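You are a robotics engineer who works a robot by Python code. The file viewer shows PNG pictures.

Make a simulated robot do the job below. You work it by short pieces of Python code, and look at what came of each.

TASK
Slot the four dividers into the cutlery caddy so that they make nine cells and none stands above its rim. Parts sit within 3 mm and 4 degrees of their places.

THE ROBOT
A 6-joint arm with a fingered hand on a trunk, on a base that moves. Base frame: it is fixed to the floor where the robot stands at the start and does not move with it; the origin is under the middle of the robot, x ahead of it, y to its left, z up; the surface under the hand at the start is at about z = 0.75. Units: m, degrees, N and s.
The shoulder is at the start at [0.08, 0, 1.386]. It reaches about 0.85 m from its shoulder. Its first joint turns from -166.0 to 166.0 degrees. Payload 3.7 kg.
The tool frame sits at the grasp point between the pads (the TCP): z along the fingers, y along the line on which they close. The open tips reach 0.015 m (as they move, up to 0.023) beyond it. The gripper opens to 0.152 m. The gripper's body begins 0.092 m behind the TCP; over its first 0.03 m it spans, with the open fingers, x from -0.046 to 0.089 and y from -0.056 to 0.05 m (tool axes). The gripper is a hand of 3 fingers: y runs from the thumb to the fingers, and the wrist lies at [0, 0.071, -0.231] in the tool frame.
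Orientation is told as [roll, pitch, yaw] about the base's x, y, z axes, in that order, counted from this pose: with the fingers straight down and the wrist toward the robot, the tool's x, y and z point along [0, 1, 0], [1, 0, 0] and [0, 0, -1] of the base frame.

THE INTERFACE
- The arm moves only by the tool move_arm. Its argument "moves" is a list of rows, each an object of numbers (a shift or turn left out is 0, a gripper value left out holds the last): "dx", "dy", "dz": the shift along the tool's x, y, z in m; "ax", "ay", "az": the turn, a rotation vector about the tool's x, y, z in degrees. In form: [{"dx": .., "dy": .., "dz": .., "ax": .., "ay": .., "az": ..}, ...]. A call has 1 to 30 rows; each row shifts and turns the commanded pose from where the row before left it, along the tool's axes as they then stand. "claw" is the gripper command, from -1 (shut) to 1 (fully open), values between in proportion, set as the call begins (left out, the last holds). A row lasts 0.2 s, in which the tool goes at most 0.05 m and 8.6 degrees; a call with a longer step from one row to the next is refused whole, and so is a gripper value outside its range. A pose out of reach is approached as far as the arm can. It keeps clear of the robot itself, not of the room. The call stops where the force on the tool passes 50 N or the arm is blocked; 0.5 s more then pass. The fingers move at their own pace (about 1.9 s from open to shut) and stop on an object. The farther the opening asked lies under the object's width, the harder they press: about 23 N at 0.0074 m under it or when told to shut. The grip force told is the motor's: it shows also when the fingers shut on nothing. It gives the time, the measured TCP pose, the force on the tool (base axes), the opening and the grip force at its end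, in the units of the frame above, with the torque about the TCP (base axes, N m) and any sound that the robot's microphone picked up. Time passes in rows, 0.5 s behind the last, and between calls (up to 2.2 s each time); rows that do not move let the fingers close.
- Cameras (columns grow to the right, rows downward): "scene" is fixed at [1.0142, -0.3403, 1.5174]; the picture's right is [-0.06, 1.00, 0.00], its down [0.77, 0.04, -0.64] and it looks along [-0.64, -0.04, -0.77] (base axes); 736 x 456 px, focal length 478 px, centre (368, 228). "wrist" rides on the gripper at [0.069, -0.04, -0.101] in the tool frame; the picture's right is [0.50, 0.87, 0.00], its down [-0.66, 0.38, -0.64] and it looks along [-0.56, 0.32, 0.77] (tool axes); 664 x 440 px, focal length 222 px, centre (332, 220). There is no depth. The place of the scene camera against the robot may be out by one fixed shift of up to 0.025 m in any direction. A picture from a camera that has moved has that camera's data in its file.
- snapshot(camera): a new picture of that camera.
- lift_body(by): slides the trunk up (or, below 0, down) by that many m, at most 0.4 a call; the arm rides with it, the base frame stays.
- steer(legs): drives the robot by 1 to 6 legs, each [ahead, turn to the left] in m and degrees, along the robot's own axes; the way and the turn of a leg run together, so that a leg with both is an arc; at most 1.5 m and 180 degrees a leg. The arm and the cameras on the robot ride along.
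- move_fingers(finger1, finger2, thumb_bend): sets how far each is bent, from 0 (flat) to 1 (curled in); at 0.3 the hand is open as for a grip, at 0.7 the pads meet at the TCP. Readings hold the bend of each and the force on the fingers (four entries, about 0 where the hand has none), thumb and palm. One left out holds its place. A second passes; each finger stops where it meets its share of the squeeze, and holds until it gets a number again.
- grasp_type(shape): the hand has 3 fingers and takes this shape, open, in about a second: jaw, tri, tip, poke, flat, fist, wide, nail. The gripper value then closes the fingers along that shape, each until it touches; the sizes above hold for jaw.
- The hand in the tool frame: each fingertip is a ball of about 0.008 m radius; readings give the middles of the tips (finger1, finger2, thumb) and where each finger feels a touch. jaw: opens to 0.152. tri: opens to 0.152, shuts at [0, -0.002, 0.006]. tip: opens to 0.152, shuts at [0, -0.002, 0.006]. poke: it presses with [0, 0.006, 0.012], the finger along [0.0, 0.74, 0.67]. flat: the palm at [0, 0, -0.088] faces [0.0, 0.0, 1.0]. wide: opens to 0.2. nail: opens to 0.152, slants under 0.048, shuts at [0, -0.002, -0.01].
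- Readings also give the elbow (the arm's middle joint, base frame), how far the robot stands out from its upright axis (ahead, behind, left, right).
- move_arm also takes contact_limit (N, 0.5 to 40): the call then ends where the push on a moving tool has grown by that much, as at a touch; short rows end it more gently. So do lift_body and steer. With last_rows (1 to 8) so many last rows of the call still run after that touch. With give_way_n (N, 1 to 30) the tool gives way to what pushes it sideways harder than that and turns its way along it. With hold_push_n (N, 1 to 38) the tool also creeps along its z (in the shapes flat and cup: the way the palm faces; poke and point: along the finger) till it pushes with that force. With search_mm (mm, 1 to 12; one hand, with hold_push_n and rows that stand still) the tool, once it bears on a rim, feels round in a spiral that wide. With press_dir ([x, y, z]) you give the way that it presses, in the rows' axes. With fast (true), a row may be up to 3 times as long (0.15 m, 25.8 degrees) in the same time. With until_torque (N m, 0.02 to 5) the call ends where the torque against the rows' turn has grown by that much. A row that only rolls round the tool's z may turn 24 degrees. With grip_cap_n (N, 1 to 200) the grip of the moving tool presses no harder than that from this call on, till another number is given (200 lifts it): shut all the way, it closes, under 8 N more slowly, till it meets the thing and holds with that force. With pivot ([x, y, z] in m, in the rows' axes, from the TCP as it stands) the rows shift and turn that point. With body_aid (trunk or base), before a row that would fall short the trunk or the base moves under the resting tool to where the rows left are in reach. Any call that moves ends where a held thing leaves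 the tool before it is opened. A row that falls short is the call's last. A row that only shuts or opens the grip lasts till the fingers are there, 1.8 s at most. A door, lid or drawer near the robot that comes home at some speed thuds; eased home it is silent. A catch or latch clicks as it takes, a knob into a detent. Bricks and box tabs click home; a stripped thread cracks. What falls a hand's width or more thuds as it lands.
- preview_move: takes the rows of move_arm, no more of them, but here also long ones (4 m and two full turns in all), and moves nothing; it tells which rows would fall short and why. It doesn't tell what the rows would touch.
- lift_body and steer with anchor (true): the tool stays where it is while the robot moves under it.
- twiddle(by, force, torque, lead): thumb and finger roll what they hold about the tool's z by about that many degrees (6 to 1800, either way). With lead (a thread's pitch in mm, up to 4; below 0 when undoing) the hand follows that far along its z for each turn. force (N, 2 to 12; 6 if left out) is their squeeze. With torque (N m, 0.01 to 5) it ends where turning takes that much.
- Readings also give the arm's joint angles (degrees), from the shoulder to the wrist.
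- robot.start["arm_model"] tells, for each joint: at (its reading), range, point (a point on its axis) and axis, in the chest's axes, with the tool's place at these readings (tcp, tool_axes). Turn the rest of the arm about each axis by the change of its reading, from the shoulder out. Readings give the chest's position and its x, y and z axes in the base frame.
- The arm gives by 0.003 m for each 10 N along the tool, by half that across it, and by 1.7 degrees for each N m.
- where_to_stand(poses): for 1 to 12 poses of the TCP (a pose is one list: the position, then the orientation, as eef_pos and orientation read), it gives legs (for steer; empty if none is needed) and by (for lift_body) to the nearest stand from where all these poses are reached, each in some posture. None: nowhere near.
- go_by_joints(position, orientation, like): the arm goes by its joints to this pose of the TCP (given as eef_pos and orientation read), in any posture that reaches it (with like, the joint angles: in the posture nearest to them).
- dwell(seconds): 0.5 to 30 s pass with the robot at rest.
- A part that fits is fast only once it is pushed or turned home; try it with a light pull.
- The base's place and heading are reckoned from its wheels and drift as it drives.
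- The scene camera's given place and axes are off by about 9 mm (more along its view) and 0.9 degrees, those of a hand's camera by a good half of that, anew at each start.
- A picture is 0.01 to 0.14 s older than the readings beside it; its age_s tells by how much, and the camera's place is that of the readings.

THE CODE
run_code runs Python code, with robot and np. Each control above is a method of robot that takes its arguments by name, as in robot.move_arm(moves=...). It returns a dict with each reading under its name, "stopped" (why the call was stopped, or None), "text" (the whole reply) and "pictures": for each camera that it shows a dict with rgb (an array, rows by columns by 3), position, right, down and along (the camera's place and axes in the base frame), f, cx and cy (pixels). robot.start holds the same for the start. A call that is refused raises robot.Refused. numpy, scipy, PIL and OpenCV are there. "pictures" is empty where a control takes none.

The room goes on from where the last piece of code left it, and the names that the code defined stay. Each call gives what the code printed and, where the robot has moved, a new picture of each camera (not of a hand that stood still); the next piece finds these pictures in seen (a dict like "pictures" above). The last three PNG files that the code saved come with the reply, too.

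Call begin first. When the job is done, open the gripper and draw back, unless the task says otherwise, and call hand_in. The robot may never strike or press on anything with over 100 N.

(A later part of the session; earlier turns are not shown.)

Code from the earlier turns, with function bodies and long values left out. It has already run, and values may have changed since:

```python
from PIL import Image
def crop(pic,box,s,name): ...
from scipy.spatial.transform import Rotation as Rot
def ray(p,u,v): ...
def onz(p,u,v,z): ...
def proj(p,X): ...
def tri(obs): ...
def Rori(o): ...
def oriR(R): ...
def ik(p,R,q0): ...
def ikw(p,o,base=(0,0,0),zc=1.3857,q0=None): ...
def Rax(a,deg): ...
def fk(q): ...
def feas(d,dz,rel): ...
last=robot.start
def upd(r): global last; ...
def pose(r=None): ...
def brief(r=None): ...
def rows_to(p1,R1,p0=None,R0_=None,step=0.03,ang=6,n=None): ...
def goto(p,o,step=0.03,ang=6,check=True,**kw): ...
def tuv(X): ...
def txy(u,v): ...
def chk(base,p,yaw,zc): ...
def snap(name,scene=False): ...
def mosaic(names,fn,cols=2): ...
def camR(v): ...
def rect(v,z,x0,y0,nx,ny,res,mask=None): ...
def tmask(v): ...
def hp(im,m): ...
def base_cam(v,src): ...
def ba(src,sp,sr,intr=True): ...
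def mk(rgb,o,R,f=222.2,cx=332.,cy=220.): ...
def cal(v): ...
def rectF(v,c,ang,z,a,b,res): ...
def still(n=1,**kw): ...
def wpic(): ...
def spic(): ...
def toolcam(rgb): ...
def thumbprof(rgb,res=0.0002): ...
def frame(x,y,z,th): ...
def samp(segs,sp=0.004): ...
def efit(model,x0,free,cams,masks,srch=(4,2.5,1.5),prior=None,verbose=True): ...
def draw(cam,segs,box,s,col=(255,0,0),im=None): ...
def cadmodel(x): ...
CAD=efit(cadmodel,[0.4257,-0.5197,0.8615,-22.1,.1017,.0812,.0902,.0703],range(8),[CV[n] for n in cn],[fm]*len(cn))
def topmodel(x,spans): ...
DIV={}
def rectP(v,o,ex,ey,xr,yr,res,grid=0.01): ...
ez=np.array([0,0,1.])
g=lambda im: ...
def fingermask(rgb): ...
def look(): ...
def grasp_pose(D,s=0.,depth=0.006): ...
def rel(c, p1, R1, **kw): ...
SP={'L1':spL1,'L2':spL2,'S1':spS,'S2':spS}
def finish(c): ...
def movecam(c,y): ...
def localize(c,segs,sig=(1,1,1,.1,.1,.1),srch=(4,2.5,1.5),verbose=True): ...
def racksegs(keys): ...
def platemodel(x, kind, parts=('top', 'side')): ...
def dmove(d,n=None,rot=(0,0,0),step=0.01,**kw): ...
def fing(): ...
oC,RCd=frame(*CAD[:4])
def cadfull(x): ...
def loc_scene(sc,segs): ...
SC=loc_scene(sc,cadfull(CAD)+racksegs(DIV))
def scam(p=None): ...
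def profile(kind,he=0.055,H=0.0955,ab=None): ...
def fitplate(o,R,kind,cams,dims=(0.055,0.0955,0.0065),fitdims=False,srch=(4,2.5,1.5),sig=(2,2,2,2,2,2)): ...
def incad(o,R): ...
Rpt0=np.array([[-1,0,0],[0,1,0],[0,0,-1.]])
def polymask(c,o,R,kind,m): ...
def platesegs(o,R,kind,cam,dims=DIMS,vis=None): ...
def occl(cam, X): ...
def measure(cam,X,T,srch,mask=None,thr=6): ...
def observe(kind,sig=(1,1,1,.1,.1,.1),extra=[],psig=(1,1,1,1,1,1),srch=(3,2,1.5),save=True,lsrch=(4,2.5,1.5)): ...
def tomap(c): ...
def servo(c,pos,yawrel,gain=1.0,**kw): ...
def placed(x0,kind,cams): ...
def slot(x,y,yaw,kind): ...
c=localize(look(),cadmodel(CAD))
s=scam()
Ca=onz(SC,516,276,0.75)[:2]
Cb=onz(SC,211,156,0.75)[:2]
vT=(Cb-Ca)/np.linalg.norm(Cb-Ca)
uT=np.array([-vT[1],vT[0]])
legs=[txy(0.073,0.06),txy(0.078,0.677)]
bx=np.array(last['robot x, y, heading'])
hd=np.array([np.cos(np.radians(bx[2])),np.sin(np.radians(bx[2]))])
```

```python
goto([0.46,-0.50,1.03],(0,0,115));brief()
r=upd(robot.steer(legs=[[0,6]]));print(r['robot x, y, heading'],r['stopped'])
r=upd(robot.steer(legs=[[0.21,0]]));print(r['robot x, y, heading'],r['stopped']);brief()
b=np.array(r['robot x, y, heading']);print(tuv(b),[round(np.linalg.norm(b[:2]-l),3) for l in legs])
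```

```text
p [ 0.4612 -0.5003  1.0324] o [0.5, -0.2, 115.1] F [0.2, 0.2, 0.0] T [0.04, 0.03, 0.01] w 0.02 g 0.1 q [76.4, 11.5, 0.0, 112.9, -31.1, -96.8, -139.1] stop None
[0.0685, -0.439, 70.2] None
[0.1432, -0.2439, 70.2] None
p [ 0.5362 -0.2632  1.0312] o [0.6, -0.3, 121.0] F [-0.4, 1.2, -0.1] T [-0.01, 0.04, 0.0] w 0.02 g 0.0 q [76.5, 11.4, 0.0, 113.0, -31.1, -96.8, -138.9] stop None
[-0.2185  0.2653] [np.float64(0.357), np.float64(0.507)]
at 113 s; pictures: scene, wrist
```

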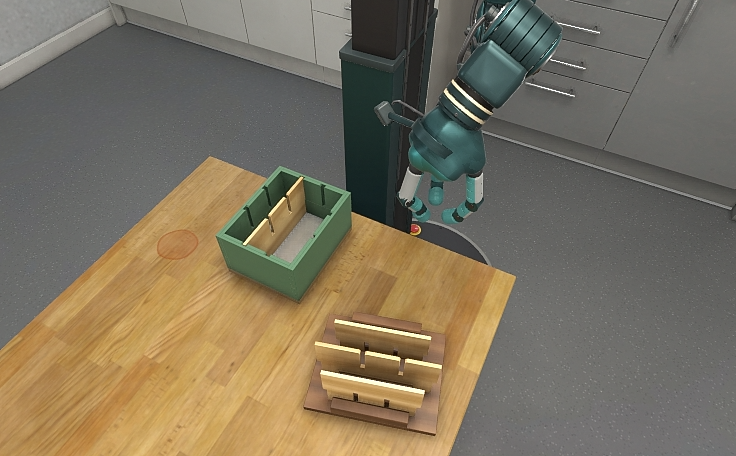

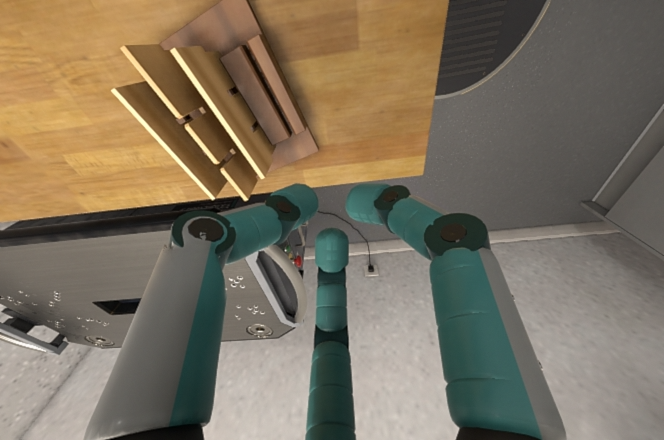

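```python
r=upd(robot.go_by_joints(position=[0.58,-0.31,1.03],orientation=[0,0,-150],like=[95,18,0,105,25,-90,140]));brief()
c=look();segs=racksegs(['S1','L2','S2'])
Image.fromarray(draw(c,segs+cadmodel(CAD),(0,0,664,440),2)).save('a.png')
```

```text
p [ 0.5793 -0.3107  1.0299] o [0.0, -0.1, -150.0] F [-0.8, 0.4, 0.4] T [-0.02, -0.02, 0.01] w 0.02 g 0.2 q [97.1, 20.0, 0.0, 99.5, 32.7, -94.0, 133.1] stop None
at 119 s; pictures: scene, wrist, a.png
```

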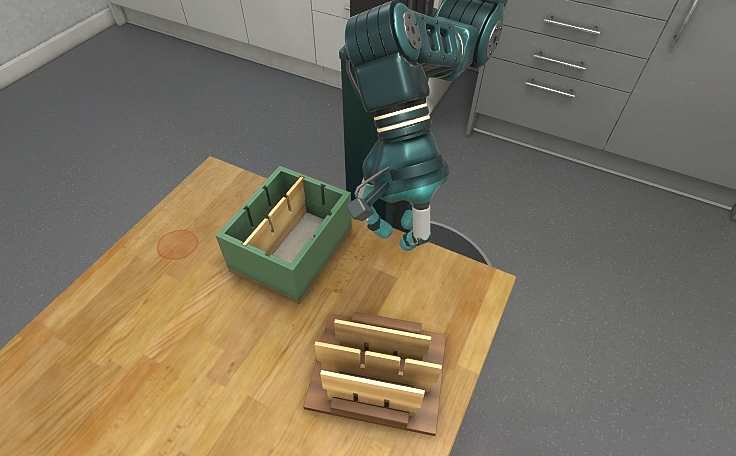

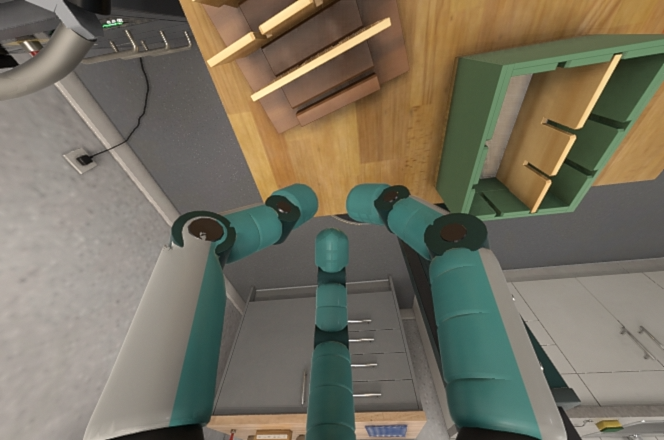

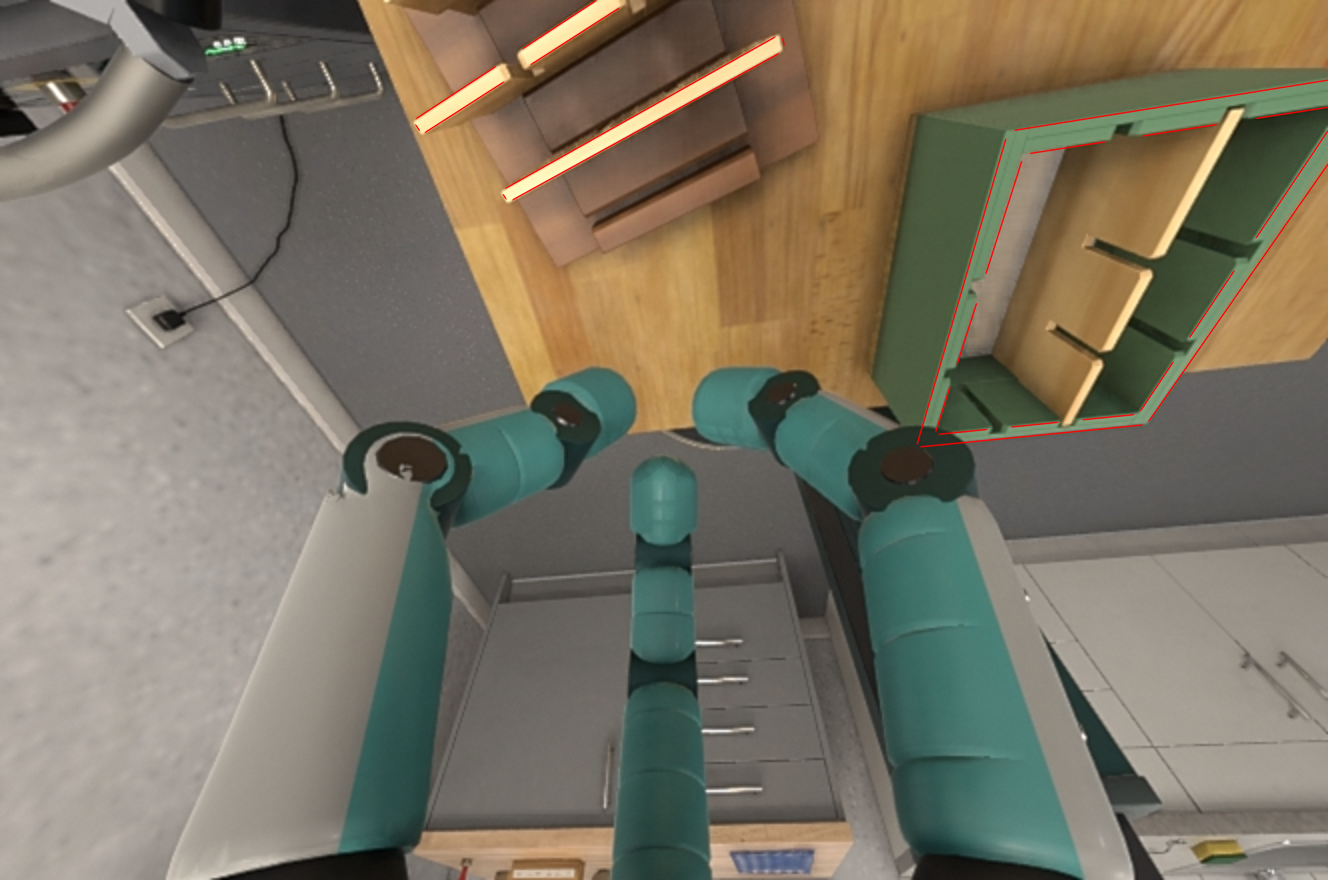

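```python
def grasp_pose(D,s=0.,depth=0.007,off=0.0048):
    o,R=frame(*D[:4]);yaw=D[3]+90;Rt=Rori([0,0,yaw])
    return o+R[:,0]*s+Rt[:,1]*off-ez*depth,yaw
upd(robot.lift_body(by=-0.06));still(1,claw=-0.68);brief()
pg,yaw=grasp_pose(DIV['L2'],0.0)
goto(pg+[0,0,0.09],(0,0,yaw));brief()
keys=['S1','L2','S2']
c=localize(look(),racksegs(keys)+cadmodel(CAD),sig=(3,3,1,.1,.1,.4));print(c['pt']-pg,oriR(c['Rt']))
rel(c,pg+[0,0,0.028],Rori([0,0,yaw]));brief()
c=localize(look(),racksegs(keys),sig=(3,3,1,.1,.1,.4));print(c['pt']-pg,oriR(c['Rt']),last['fingertips'])
Image.fromarray(draw(c,racksegs(keys),(150,0,600,330),3)).save('a.png')
```

```text
p [ 0.5802 -0.3099  0.97  ] o [0.1, -0.1, -149.9] F [-0.3, -0.3, -0.6] T [-0.02, 0.01, 0.02] w 0.0238 g 0.0 q [97.1, 20.1, 0.0, 99.4, 32.6, -94.0, 133.0] stop None
p [ 0.6764 -0.3302  0.9404] o [-0.1, -0.1, 174.1] F [-0.1, -1.1, 0.4] T [-0.02, 0.03, -0.04] w 0.0242 g 0.1 q [89.6, 31.0, 0.0, 74.5, 9.4, -66.6, 165.7] stop None
loc n 201 of 494 med 0.1 corr [ 0.38  1.93  0.26  0.03  0.01 -0.23]
[-0.0008  0.0037  0.0884] [ -0.0615  -0.0768 173.8433]
p [ 0.6786 -0.3352  0.8817] o [0.0, 0.0, 174.2] F [-0.1, -0.4, 0.8] T [0.03, 0.01, -0.02] w 0.0242 g 0.0 q [90.2, 31.4, 0.0, 60.7, 11.2, -53.5, 162.3] stop None
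loc n 167 of 242 med 0.18 corr [-0.87 -1.53 -0.    0.03  0.03 -0.12]
[-0.     -0.0064  0.029 ] [  0.0576   0.0142 174.0271] [[0.0181, 0.0102, 0.0057], [-0.0166, 0.0106, 0.0059], [0.0005, -0.0195, 0.0064]]
at 124 s; pictures: scene, wrist, a.png
```

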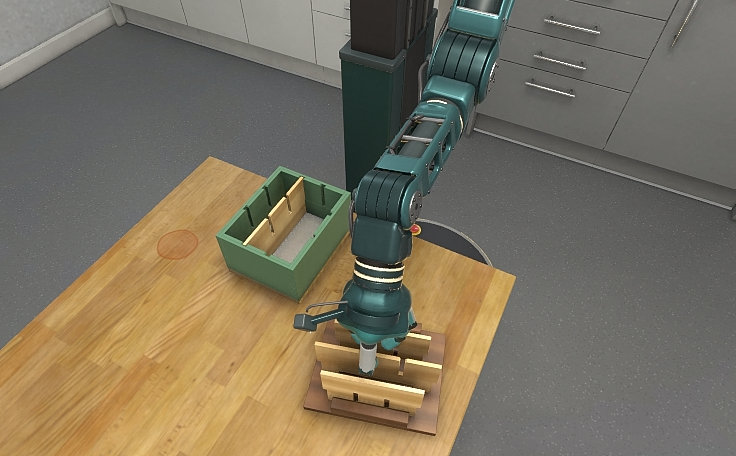

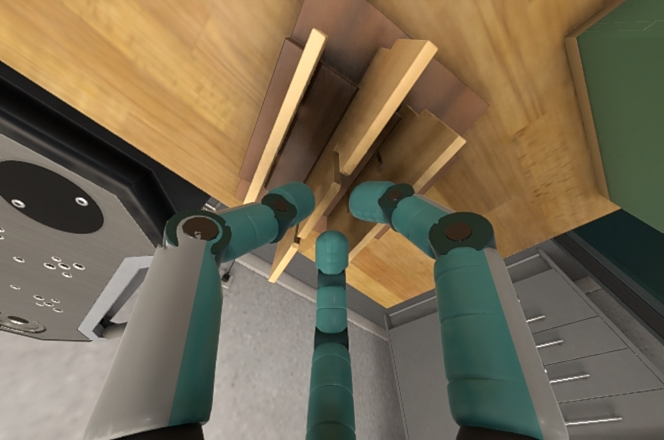

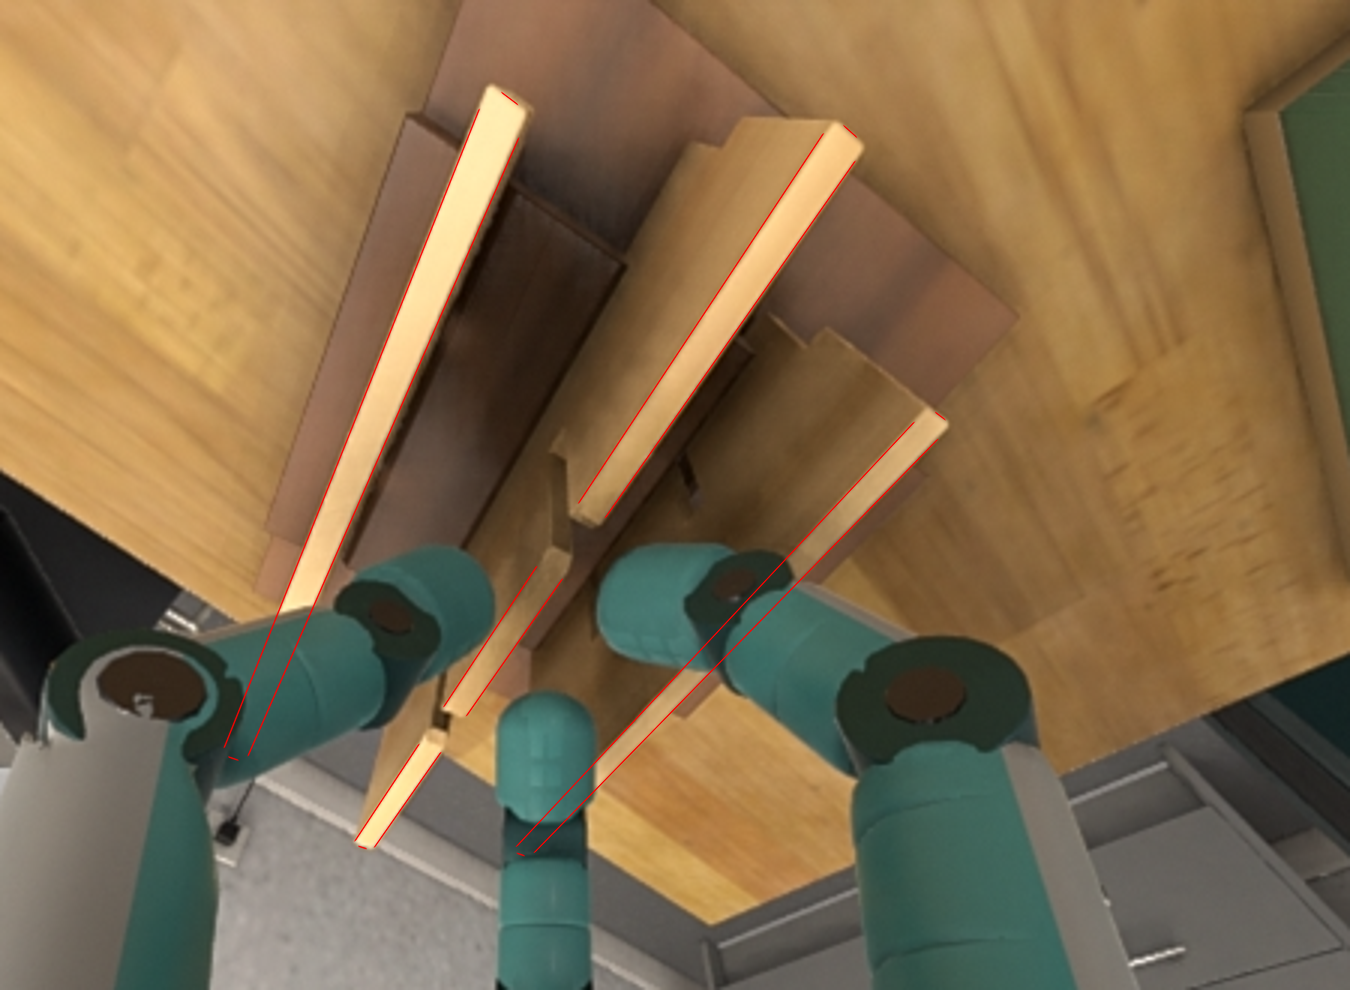

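```python
def rackfull(keys,c):
    return sum([ [s for s in platesegs(*frame(*DIV[k][:4]),k,c) if min(s[0][2],s[1][2])>0.80] for k in keys],[])
def rackloc(keys):
    c=look();return localize(c,rackfull(keys,c),sig=(2,2,1,.1,.1,.3))
t=pg+[0,0,0.016];t[1]-=0.002
rel(c,t,Rori([0,0,yaw]),step=0.005);brief()
c=rackloc(keys);print(c['pt']-pg,oriR(c['Rt']))
t=pg.copy();t[:2]=c['pt'][:2]+0.6*(pg[:2]-c['pt'][:2])
rel(c,t,Rori([0,0,yaw]),step=0.005,contact_limit=4);brief();fing()
c=rackloc(keys);print(c['pt']-pg,oriR(c['Rt']))
Image.fromarray(draw(c,rackfull(keys,c),(150,0,600,330),3)).save('a.png')
```

```text
p [ 0.6781 -0.3295  0.869 ] o [-0.1, -0.1, 174.7] F [0.5, 0.5, 0.0] T [-0.03, -0.02, -0.03] w 0.0242 g 0.1 q [89.7, 31.3, 0.0, 58.1, 11.7, -50.9, 161.5] stop None
loc n 280 of 428 med 0.22 corr [-0.5  -1.76  0.75  0.04 -0.02 -0.19]
[-0.0006 -0.002   0.0161] [ -0.0305  -0.0537 174.503 ]
p [ 0.678  -0.3285  0.8541] o [-0.1, 0.0, 174.7] F [0.2, -0.8, 0.4] T [0.01, 0.04, -0.01] w 0.0242 g 0.0 q [89.5, 32.0, 0.0, 53.4, 12.2, -46.9, 160.8] stop None
ff [0.0, 0.0, 0.0, 0.1, 0.1, 0.0] tips [[0.0181, 0.0102, 0.0057], [-0.0166, 0.0106, 0.0059], [0.0005, -0.0195, 0.0064]] touch None mean None
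loc n 263 of 428 med 0.18 corr [-0.67 -1.95  0.06  0.04 -0.05 -0.24]
[ 0.0006 -0.0004  0.0012] [ -0.0411   0.0006 174.4524]
at 126 s; pictures: scene, wrist, a.png
```

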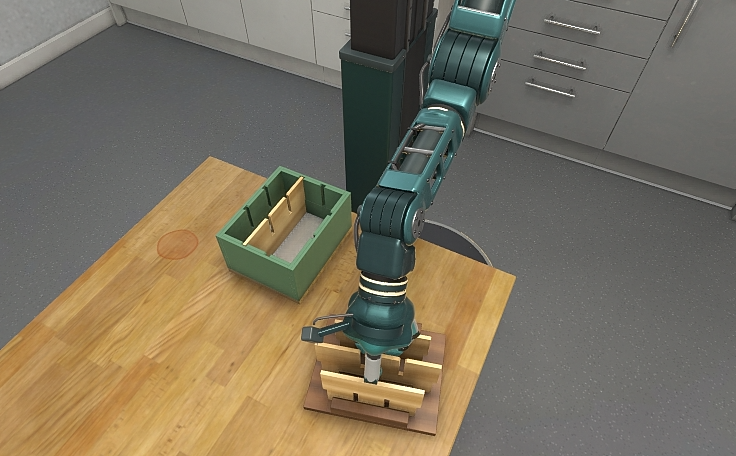

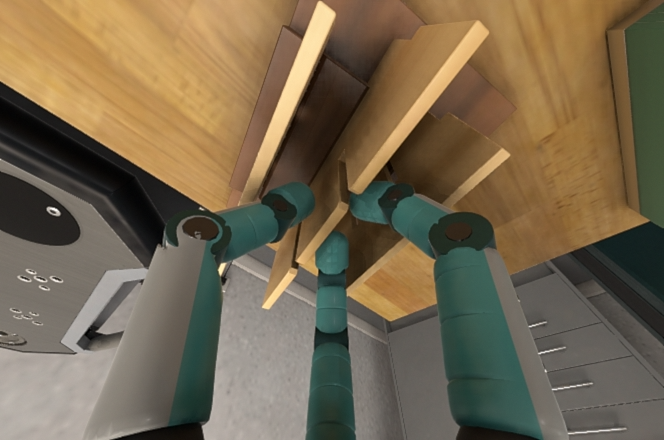

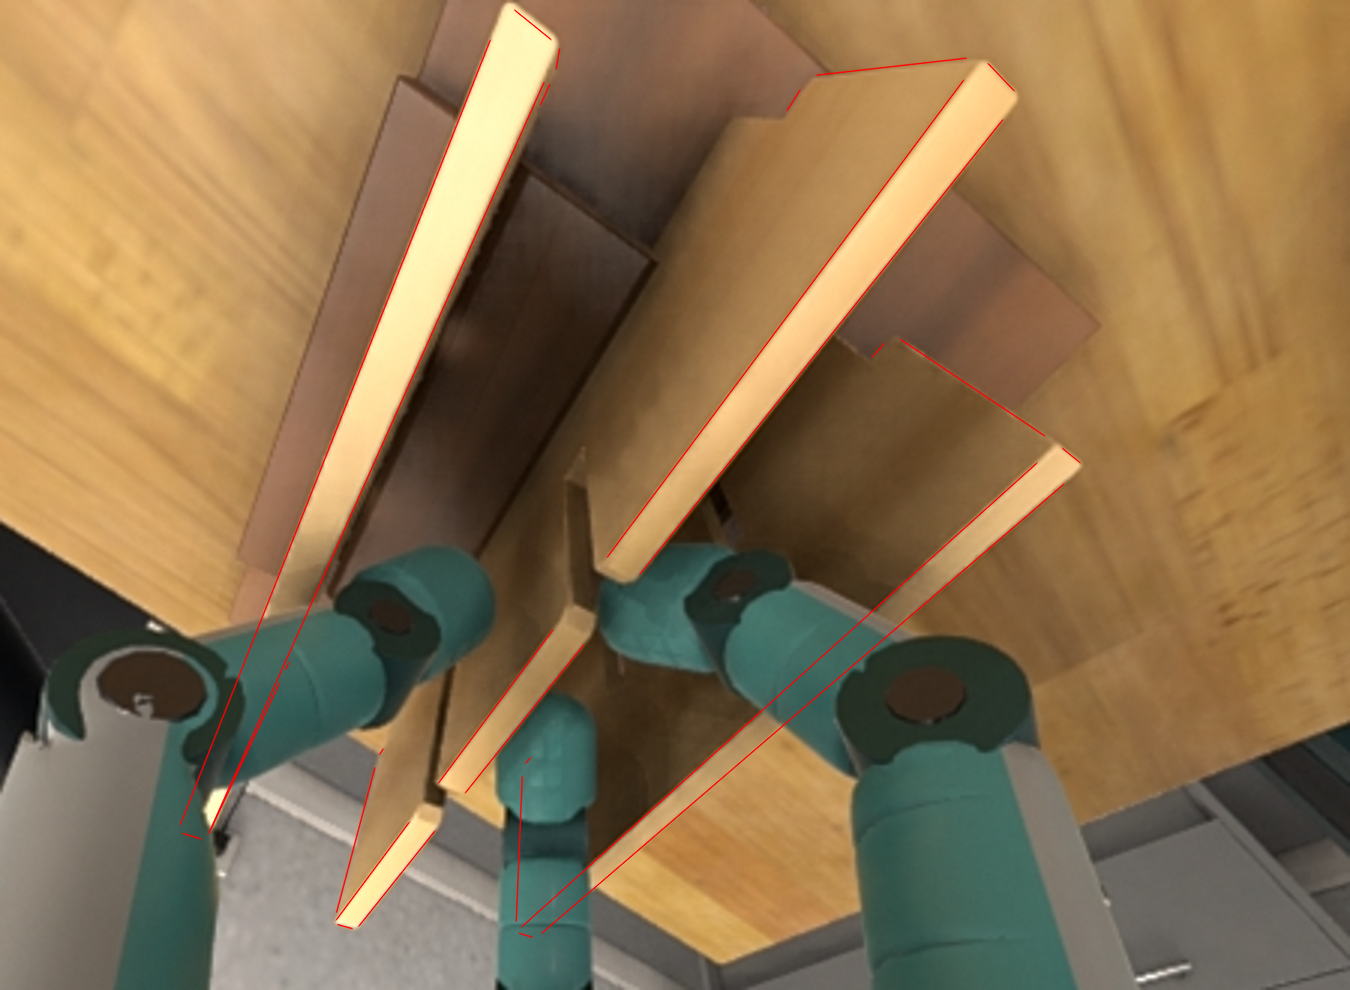

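```python
still(1,claw=-1);still(2);brief();fing()
dmove([0,0,0.012],step=0.004,contact_limit=6);brief();fing()
assert not last['stopped']
dmove([0,0,0.03],step=0.006,contact_limit=6);brief();fing()
```

```text
p [ 0.6798 -0.3274  0.8521] o [-0.1, 0.1, 174.2] F [-0.1, 0.9, 0.1] T [0.03, 0.05, -0.01] w 0.0077 g 22.5 q [89.4, 32.1, 0.0, 52.9, 11.8, -46.4, 161.4] stop None
ff [22.3, 0.1, 0.0, 0.0, 23.5, 0.0] tips [[0.0048, 0.0035, 0.0055], [-0.0067, 0.0032, 0.0025], [-0.0001, -0.0128, 0.0061]] touch [[0.0027, -0.0002, 0.005], None, [0.0, -0.0086, 0.0064]] mean [0.25, -0.18, 0.34]
p [ 0.6795 -0.3282  0.8663] o [0.0, 0.2, 174.2] F [-0.5, -0.2, -0.2] T [-0.02, -0.01, -0.01] w 0.0081 g 23.1 q [89.4, 31.4, 0.0, 57.2, 11.2, -49.8, 162.3] stop None
ff [22.7, 0.0, 0.1, 0.1, 24.7, 0.1] tips [[0.0048, 0.0035, 0.0055], [-0.0067, 0.0032, 0.0025], [-0.0001, -0.0128, 0.0061]] touch [[0.0027, 0.0001, 0.0045], None, [0.0004, -0.007, 0.0066]] mean None
p [ 0.6788 -0.3277  0.895 ] o [-0.1, 0.1, 174.2] F [0.3, 0.0, -0.5] T [0.0, -0.01, 0.02] w 0.0078 g 23.0 q [89.4, 30.6, 0.0, 65.1, 10.2, -56.7, 164.0] stop None
ff [22.5, 0.0, 0.1, 0.0, 24.7, 0.0] tips [[0.0048, 0.0035, 0.0055], [-0.0067, 0.0032, 0.0025], [-0.0001, -0.0128, 0.0061]] touch [[0.0027, -0.0001, 0.0052], None, [0.0001, -0.0074, 0.0068]] mean None
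at 131 s; pictures: scene, wrist
```

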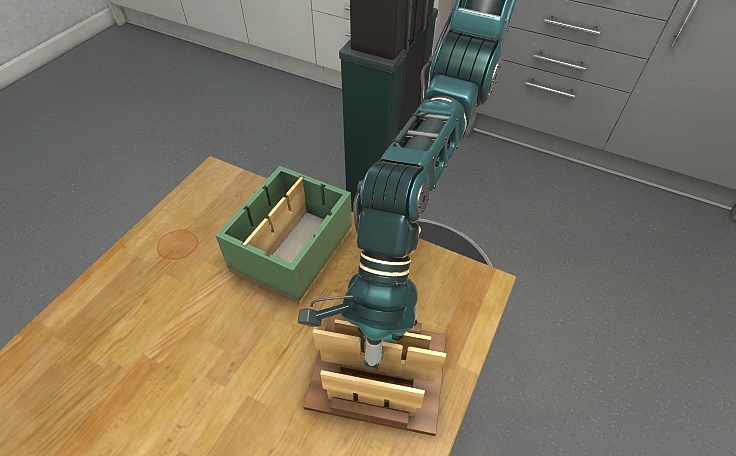

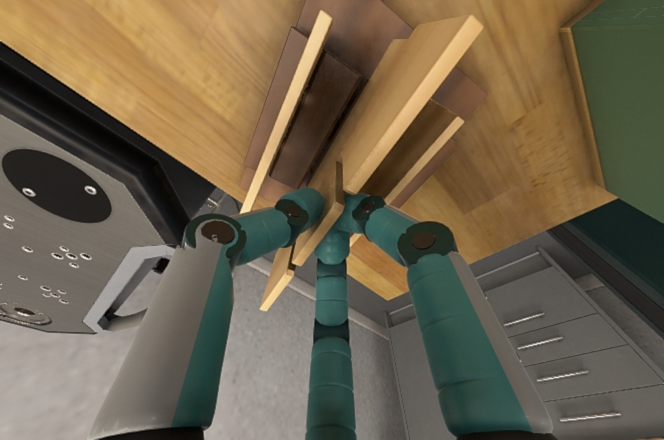

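```python
dmove([0,0,0.04],step=0.012);upd(robot.lift_body(by=0.06));brief();print(last['trunk travel left (down, up)'])
goto([0.53,-0.29,0.995],(0,0,-140),step=0.02,ang=5);brief();fing()
r=upd(robot.steer(legs=[[-0.22,0]]));print(r['robot x, y, heading'],r['stopped']);brief();fing()
b=np.array(r['robot x, y, heading']);print(tuv(b),[round(np.linalg.norm(b[:2]-l),3) for l in legs])
for z in(0.852,0.96,0.975): print(z,*chk(b,(*(oC+RCd[:,1]*.019)[:2],z),-111.8,last['chest position'][2]))
```

```text
p [ 0.679  -0.3284  0.9951] o [-0.1, 0.1, 174.2] F [1.0, 0.3, -0.8] T [0.0, -0.02, 0.03] w 0.0079 g 23.4 q [89.3, 30.9, 0.0, 73.1, 9.4, -65.0, 165.7] stop None
[-0.832, 0.008]
p [ 0.5289 -0.2897  0.9939] o [0.5, 0.2, -140.0] F [0.3, -0.5, -0.6] T [-0.02, 0.0, -0.04] w 0.0079 g 23.3 q [98.8, 10.9, 0.0, 104.8, 37.1, -96.5, 122.1] stop None
ff [0.0, 0.0, 0.1, 0.0, 25.2, 0.1] tips [[0.0048, 0.0035, 0.0055], [-0.0067, 0.0032, 0.0025], [-0.0001, -0.0128, 0.0061]] touch [None, None, [0.0, -0.0084, 0.0061]] mean None
[0.0636, -0.4467, 70.7] None
p [ 0.4546 -0.4939  0.9935] o [0.1, -0.2, -139.7] F [0.5, -0.3, -0.6] T [0.01, 0.04, 0.0] w 0.0079 g 23.4 q [98.6, 11.0, 0.0, 104.6, 36.8, -96.8, 122.2] stop None
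ff [0.0, 0.0, 0.0, 0.0, 25.3, 0.0] tips [[0.0048, 0.0035, 0.0055], [-0.0067, 0.0032, 0.0025], [-0.0001, -0.0128, 0.0061]] touch [None, None, [0.0001, -0.0083, 0.0065]] mean None
[-0.2169  0.4832] [np.float64(0.513), np.float64(0.353)]
0.852 d 0.367 bearing -92 rel -91 [ 11.  14.  69.  39. -91.  78.]
0.96 d 0.367 bearing -92 rel -91 [  11.   13.   94.   42. -109.   94.]
0.975 d 0.367 bearing -92 rel -91 [  11.   14.   96.   43. -112.   96.]
at 139 s; pictures: scene, wrist
```

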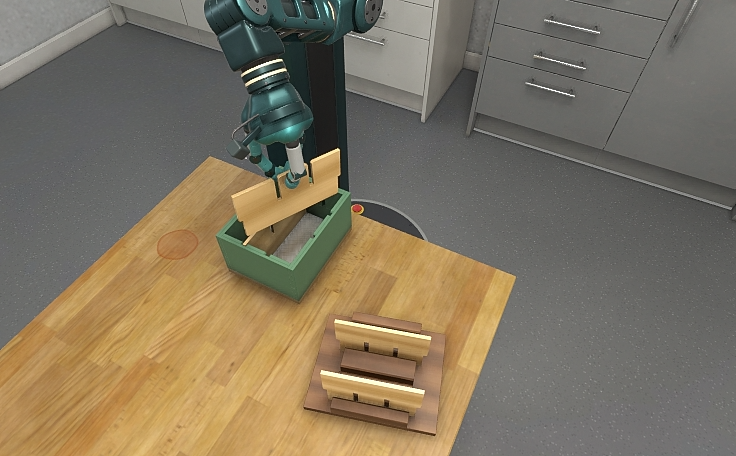

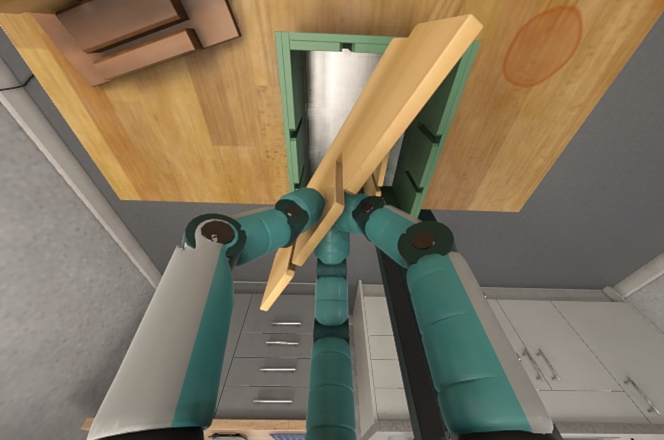

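```python
t=oC+RCd@np.array([0,0.018,0]);t[2]=0.972
goto(t,(0,0,CAD[3]-90),step=0.01,ang=4);brief()
hand={'o':np.array([0,-0.006,-0.006]),'R':Rpt0@Rot.from_euler('xyz',[0.5,0,1],degrees=True).as_matrix()}
c,o,R=observe('L2',sig=(3,3,1,.1,.1,.4),psig=(2,2,2,2,2,2),srch=(6,4,2.5,1.5),lsrch=(5,3,2,1.5))
```

```text
p [ 0.4329 -0.5011  0.9714] o [-0.2, -0.2, -111.8] F [0.8, 0.3, -0.3] T [0.01, 0.01, 0.03] w 0.0079 g 23.2 q [102.2, 13.5, 0.0, 96.2, 42.7, -111.4, 95.8] stop None
loc n 150 of 252 med 0.11 corr [ 0.37 -2.34 -0.29  0.02 -0.01 -0.21]
plate [(179, np.float64(0.1)), (209, np.float64(0.2))] corr [ 0.83 -0.09  0.99  0.75  0.08 -0.56  0.    0.   -0.  ] sd [0.13 0.09 0.21 0.06 0.11 0.05 0.   0.   0.  ]
  in caddy [  0.97  24.33 116.34] [   1.35   -0.06 -179.86] | hand [-0.8 -6.1 -7. ] [1.24 0.09 0.44]
at 141 s; pictures: scene, wrist, a.png
```

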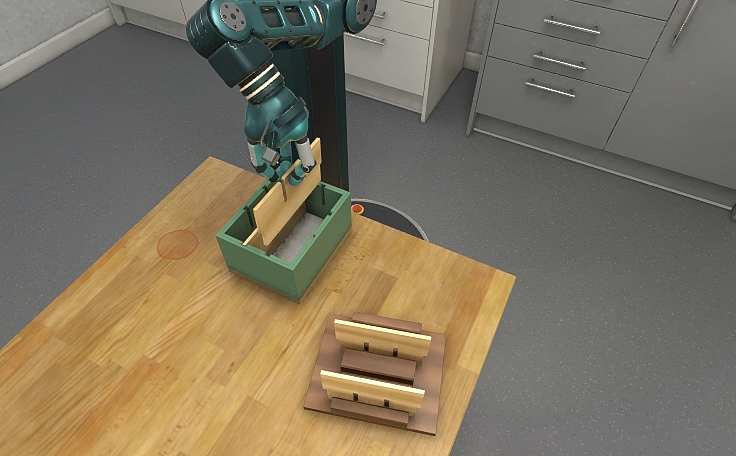

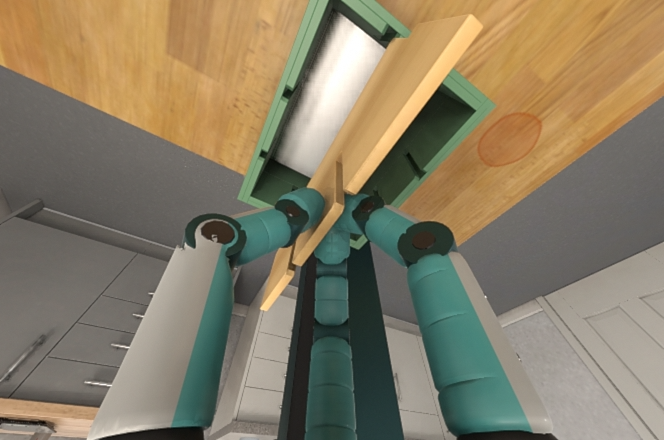

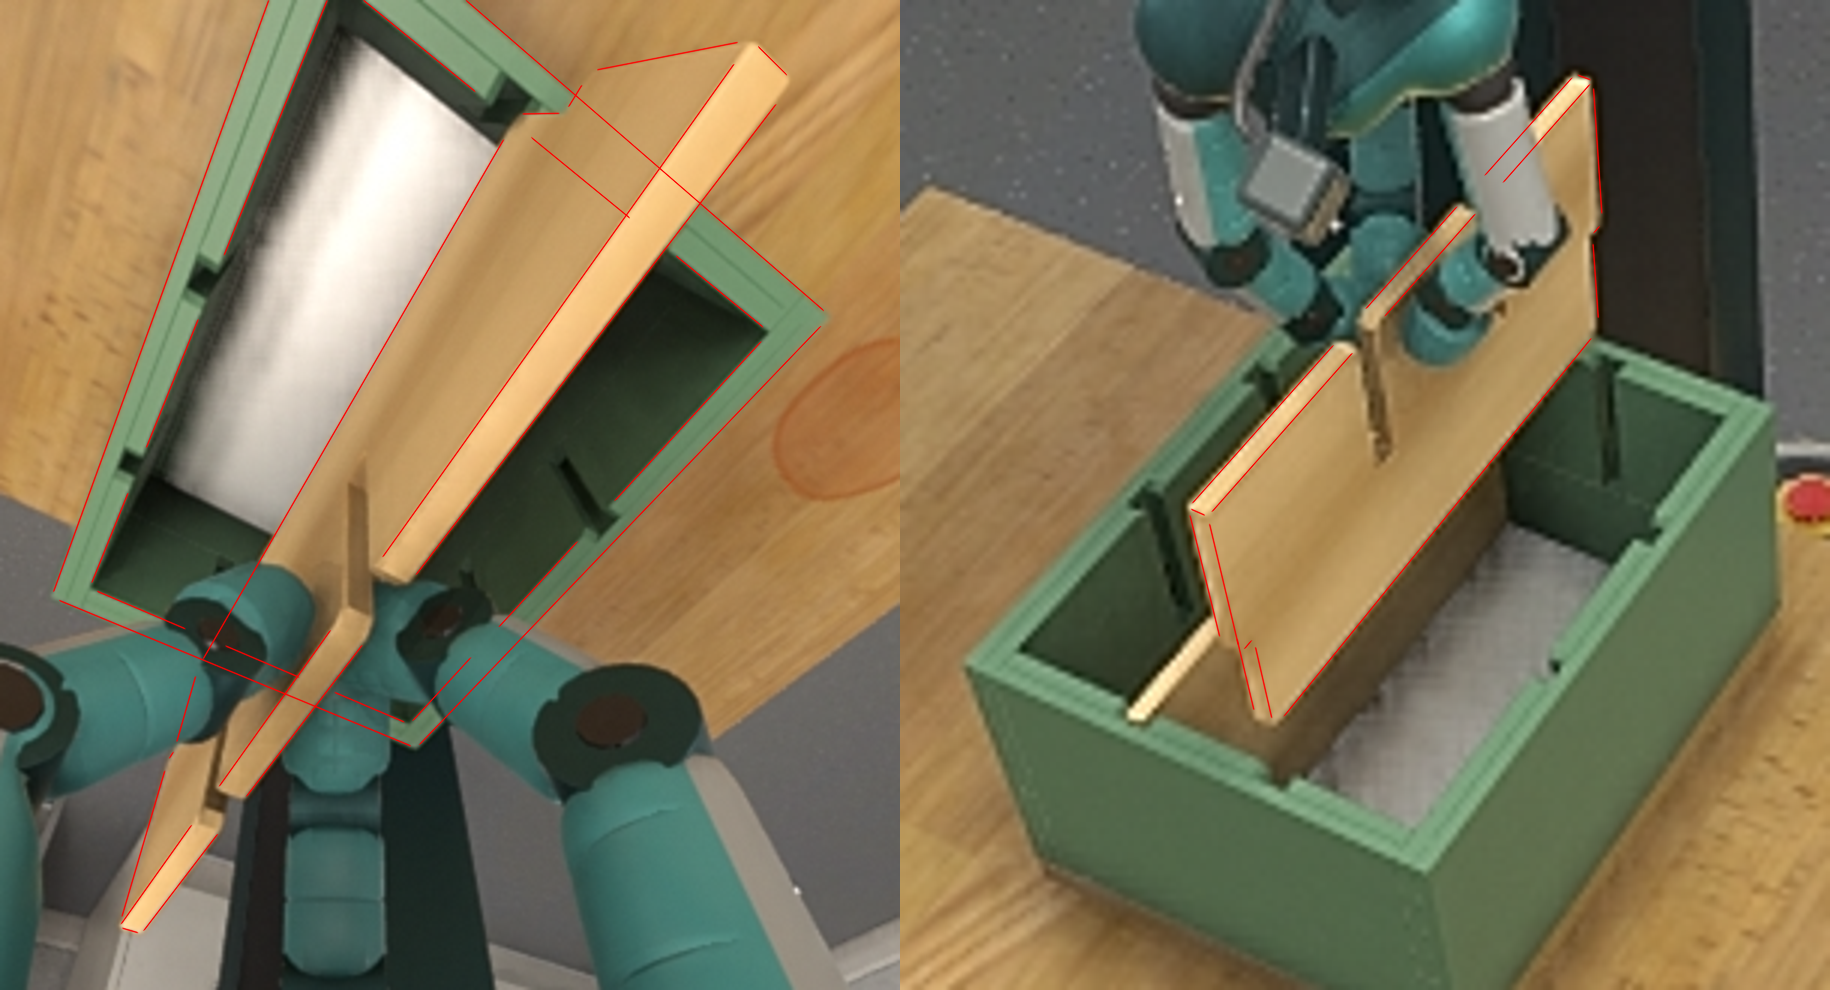

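```python
SG=(2.5,2.5,1,.1,.1,.3)
def stepdown(kind,xy,yawrel,hs,gain=0.6,lim=3,step=0.003,tol=1.6):
    global c,o,R
    for h in hs:
        servo(c,(*xy,h),yawrel,gain=gain,step=step,contact_limit=lim)
        c,o,R=observe(kind,sig=SG)
        e=incad(o,R)[0][:2]-xy
        if last['stopped'] or np.abs(e).max()>tol: print('halt at',h,e);return False
    return True
servo(c,(0,24,106),180,gain=0.9,step=0.004);c,o,R=observe('L2',sig=SG)
stepdown('L2',(0,24),180,[100,85,61]);fing()
```

```text
p [ 0.4308 -0.5016  0.9608] o [-0.1, 1.1, -111.9] F [-0.2, 0.7, -0.8] T [0.04, 0.03, 0.02] w 0.0079 g 23.1 q [103.1, 13.0, 0.0, 94.1, 43.4, -109.9, 93.7] stop None
loc n 145 of 252 med 0.09 corr [ 0.44 -2.12  0.62 -0.01  0.   -0.35]
plate [(179, np.float64(0.11)), (225, np.float64(0.16))] corr [-0.01  0.01  0.01 -0.   -0.02  0.   -0.    0.    0.  ] sd [0.13 0.08 0.2  0.06 0.11 0.05 0.   0.   0.  ]
  in caddy [ -0.19  23.62 105.23] [   0.17   -0.05 -179.89] | hand [-0.8 -6.1 -7. ] [1.24 0.07 0.45]
p [ 0.433  -0.5008  0.9552] o [0.0, 1.1, -111.8] F [0.1, -0.3, -1.1] T [-0.04, 0.02, 0.01] w 0.0079 g 23.1 q [103.1, 13.0, 0.0, 93.2, 43.1, -109.1, 92.9] stop None
loc n 144 of 252 med 0.09 corr [-0.56 -2.45  0.09 -0.    0.   -0.27]
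plate [(180, np.float64(0.1)), (224, np.float64(0.12))] corr [ 0.03 -0.01  0.02  0.02  0.03 -0.   -0.    0.    0.  ] sd [0.13 0.08 0.2  0.06 0.11 0.05 0.   0.   0.  ]
  in caddy [  0.63  23.39 100.75] [   0.1     0.09 -179.9 ] | hand [-0.8 -6.1 -7. ] [1.26 0.1  0.45]
p [ 0.4326 -0.502   0.9413] o [-0.1, 1.1, -111.8] F [0.2, 0.6, -1.1] T [-0.01, 0.02, 0.03] w 0.0079 g 23.3 q [103.1, 12.5, 0.0, 90.6, 42.4, -106.8, 90.8] stop None
loc n 138 of 252 med 0.1 corr [ 0.21 -3.1   0.06 -0.    0.01 -0.3 ]
plate [(180, np.float64(0.11)), (221, np.float64(0.19))] corr [-0.06  0.   -0.03  0.02 -0.06  0.   -0.   -0.   -0.  ] sd [0.13 0.09 0.21 0.06 0.12 0.05 0.   0.   0.  ]
  in caddy [-0.57 23.85 85.36] [   0.18   -0.02 -179.87] | hand [-0.8 -6.1 -7. ] [1.28 0.04 0.45]
p [ 0.4328 -0.502   0.9166] o [0.3, 1.3, -112.3] F [-1.2, -0.6, -1.1] T [0.02, 0.02, 0.01] w 0.0079 g 22.6 q [103.2, 12.0, 0.0, 85.7, 41.7, -102.4, 87.1] stop None
loc n 121 of 252 med 0.1 corr [-0.48 -2.19 -0.18  0.02  0.06 -0.34]
plate [(176, np.float64(0.09)), (209, np.float64(0.19))] corr [-0.02 -0.01 -0.02  0.06 -0.    0.   -0.   -0.    0.  ] sd [0.13 0.09 0.21 0.06 0.12 0.05 0.   0.   0.  ]
  in caddy [ 0.24 24.03 60.25] [  0.04   0.45 179.66] | hand [-0.8 -6.1 -7. ] [1.34 0.04 0.45]
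ff [0.0, 0.0, 0.0, 0.0, 25.2, 0.0] tips [[0.0048, 0.0035, 0.0055], [-0.0067, 0.0032, 0.0025], [-0.0001, -0.0128, 0.0061]] touch [None, None, [-0.0005, -0.0079, 0.0063]] mean None
at 146 s; pictures: scene, wrist, a.png
```

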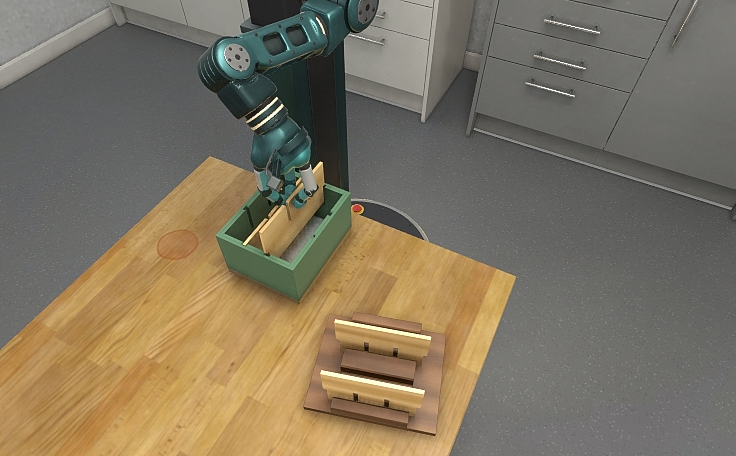

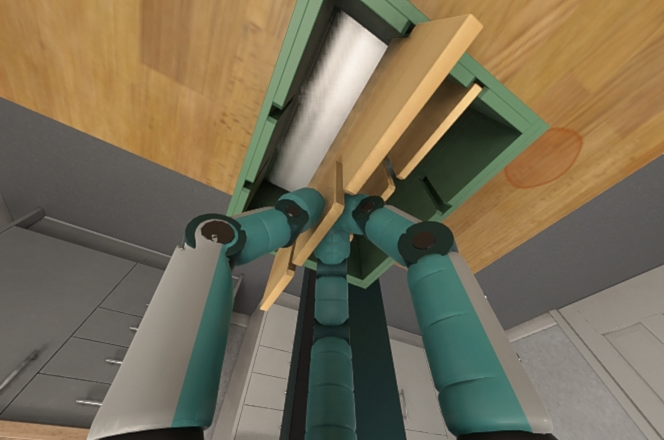

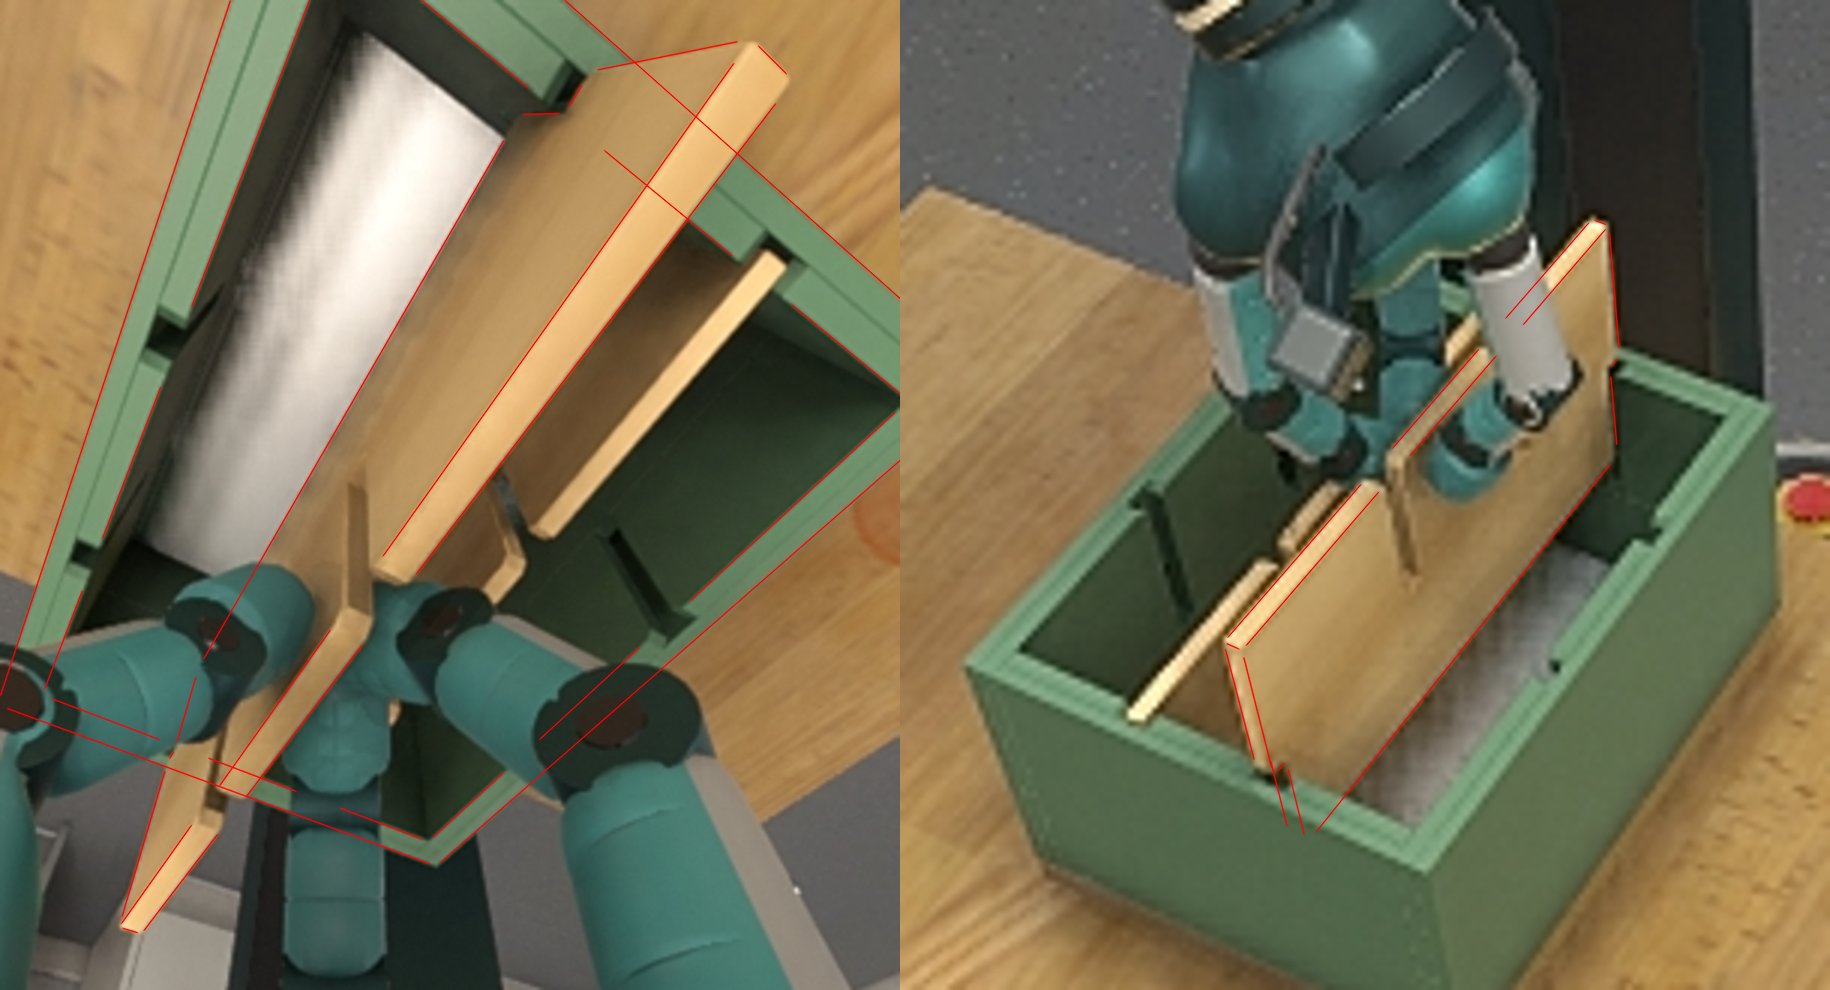

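```python
if stepdown('L2',(0,24),180,[46,18],gain=0.5,lim=4,step=0.0035):
    stepdown('L2',(0,24),180,[-3.5],gain=0.4,lim=4,step=0.002)
fing()
```

```text
p [ 0.4314 -0.5019  0.9029] o [-0.1, 1.4, -112.0] F [-0.2, 0.5, -0.4] T [-0.04, 0.01, -0.01] w 0.0079 g 23.0 q [103.3, 12.3, 0.0, 82.3, 41.3, -100.5, 85.0] stop None
loc n 123 of 252 med 0.09 corr [ 1.14 -2.77 -0.4   0.01  0.02 -0.26]
plate [(173, np.float64(0.09)), (197, np.float64(0.2))] corr [ 0.05 -0.03  0.08  0.01  0.04  0.02 -0.   -0.    0.  ] sd [0.13 0.09 0.22 0.06 0.12 0.05 0.   0.   0.  ]
  in caddy [-0.68 23.75 46.49] [ -0.02   0.04 179.96] | hand [-0.8 -6.1 -7. ] [1.35 0.08 0.47]
p [ 0.4336 -0.4999  0.872 ] o [-0.1, 1.4, -112.0] F [0.3, 0.3, -0.7] T [0.01, -0.03, 0.01] w 0.0079 g 23.2 q [103.2, 13.0, 0.0, 74.8, 40.7, -95.4, 80.6] stop None
loc n 137 of 252 med 0.09 corr [-0.93 -2.78 -0.81  0.05  0.01 -0.3 ]
plate [(166, np.float64(0.08)), (125, np.float64(0.18))] corr [-0.03 -0.02 -0.01 -0.01  0.04 -0.01 -0.    0.    0.  ] sd [0.14 0.1  0.25 0.07 0.12 0.05 0.   0.   0.  ]
  in caddy [-0.16 24.36 16.96] [ -0.07   0.09 179.99] | hand [-0.8 -6.1 -7. ] [1.33 0.13 0.46]
p [ 0.4315 -0.5017  0.8557] o [-0.1, 1.4, -112.0] F [-0.4, -0.5, 2.5] T [0.04, -0.02, -0.03] w 0.0079 g 23.0 q [103.2, 13.8, 0.0, 69.5, 40.6, -92.0, 77.6] stop None
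loc n 75 of 252 med 0.18 corr [ 3.27 -2.21  1.84 -0.01 -0.05 -0.14]
plate [(148, np.float64(0.12)), (97, np.float64(0.71))] corr [ 0.16  0.01  0.09  0.01 -0.02  0.18 -0.    0.    0.  ] sd [0.54 0.18 0.52 0.1  0.33 0.12 0.   0.   0.  ]
  in caddy [ 1.7  25.73 -0.32] [  -0.12    0.12 -179.73] | hand [-0.9 -6.1 -7.1] [1.34 0.1  0.64]
halt at -3.5 [1.703  1.7266]
ff [0.0, 0.1, 0.0, 0.0, 25.6, 0.0] tips [[0.0048, 0.0035, 0.0055], [-0.0067, 0.0032, 0.0025], [-0.0001, -0.0128, 0.0061]] touch [None, None, [0.0001, -0.0085, 0.0058]] mean None
at 152 s; pictures: scene, wrist, a.png
```

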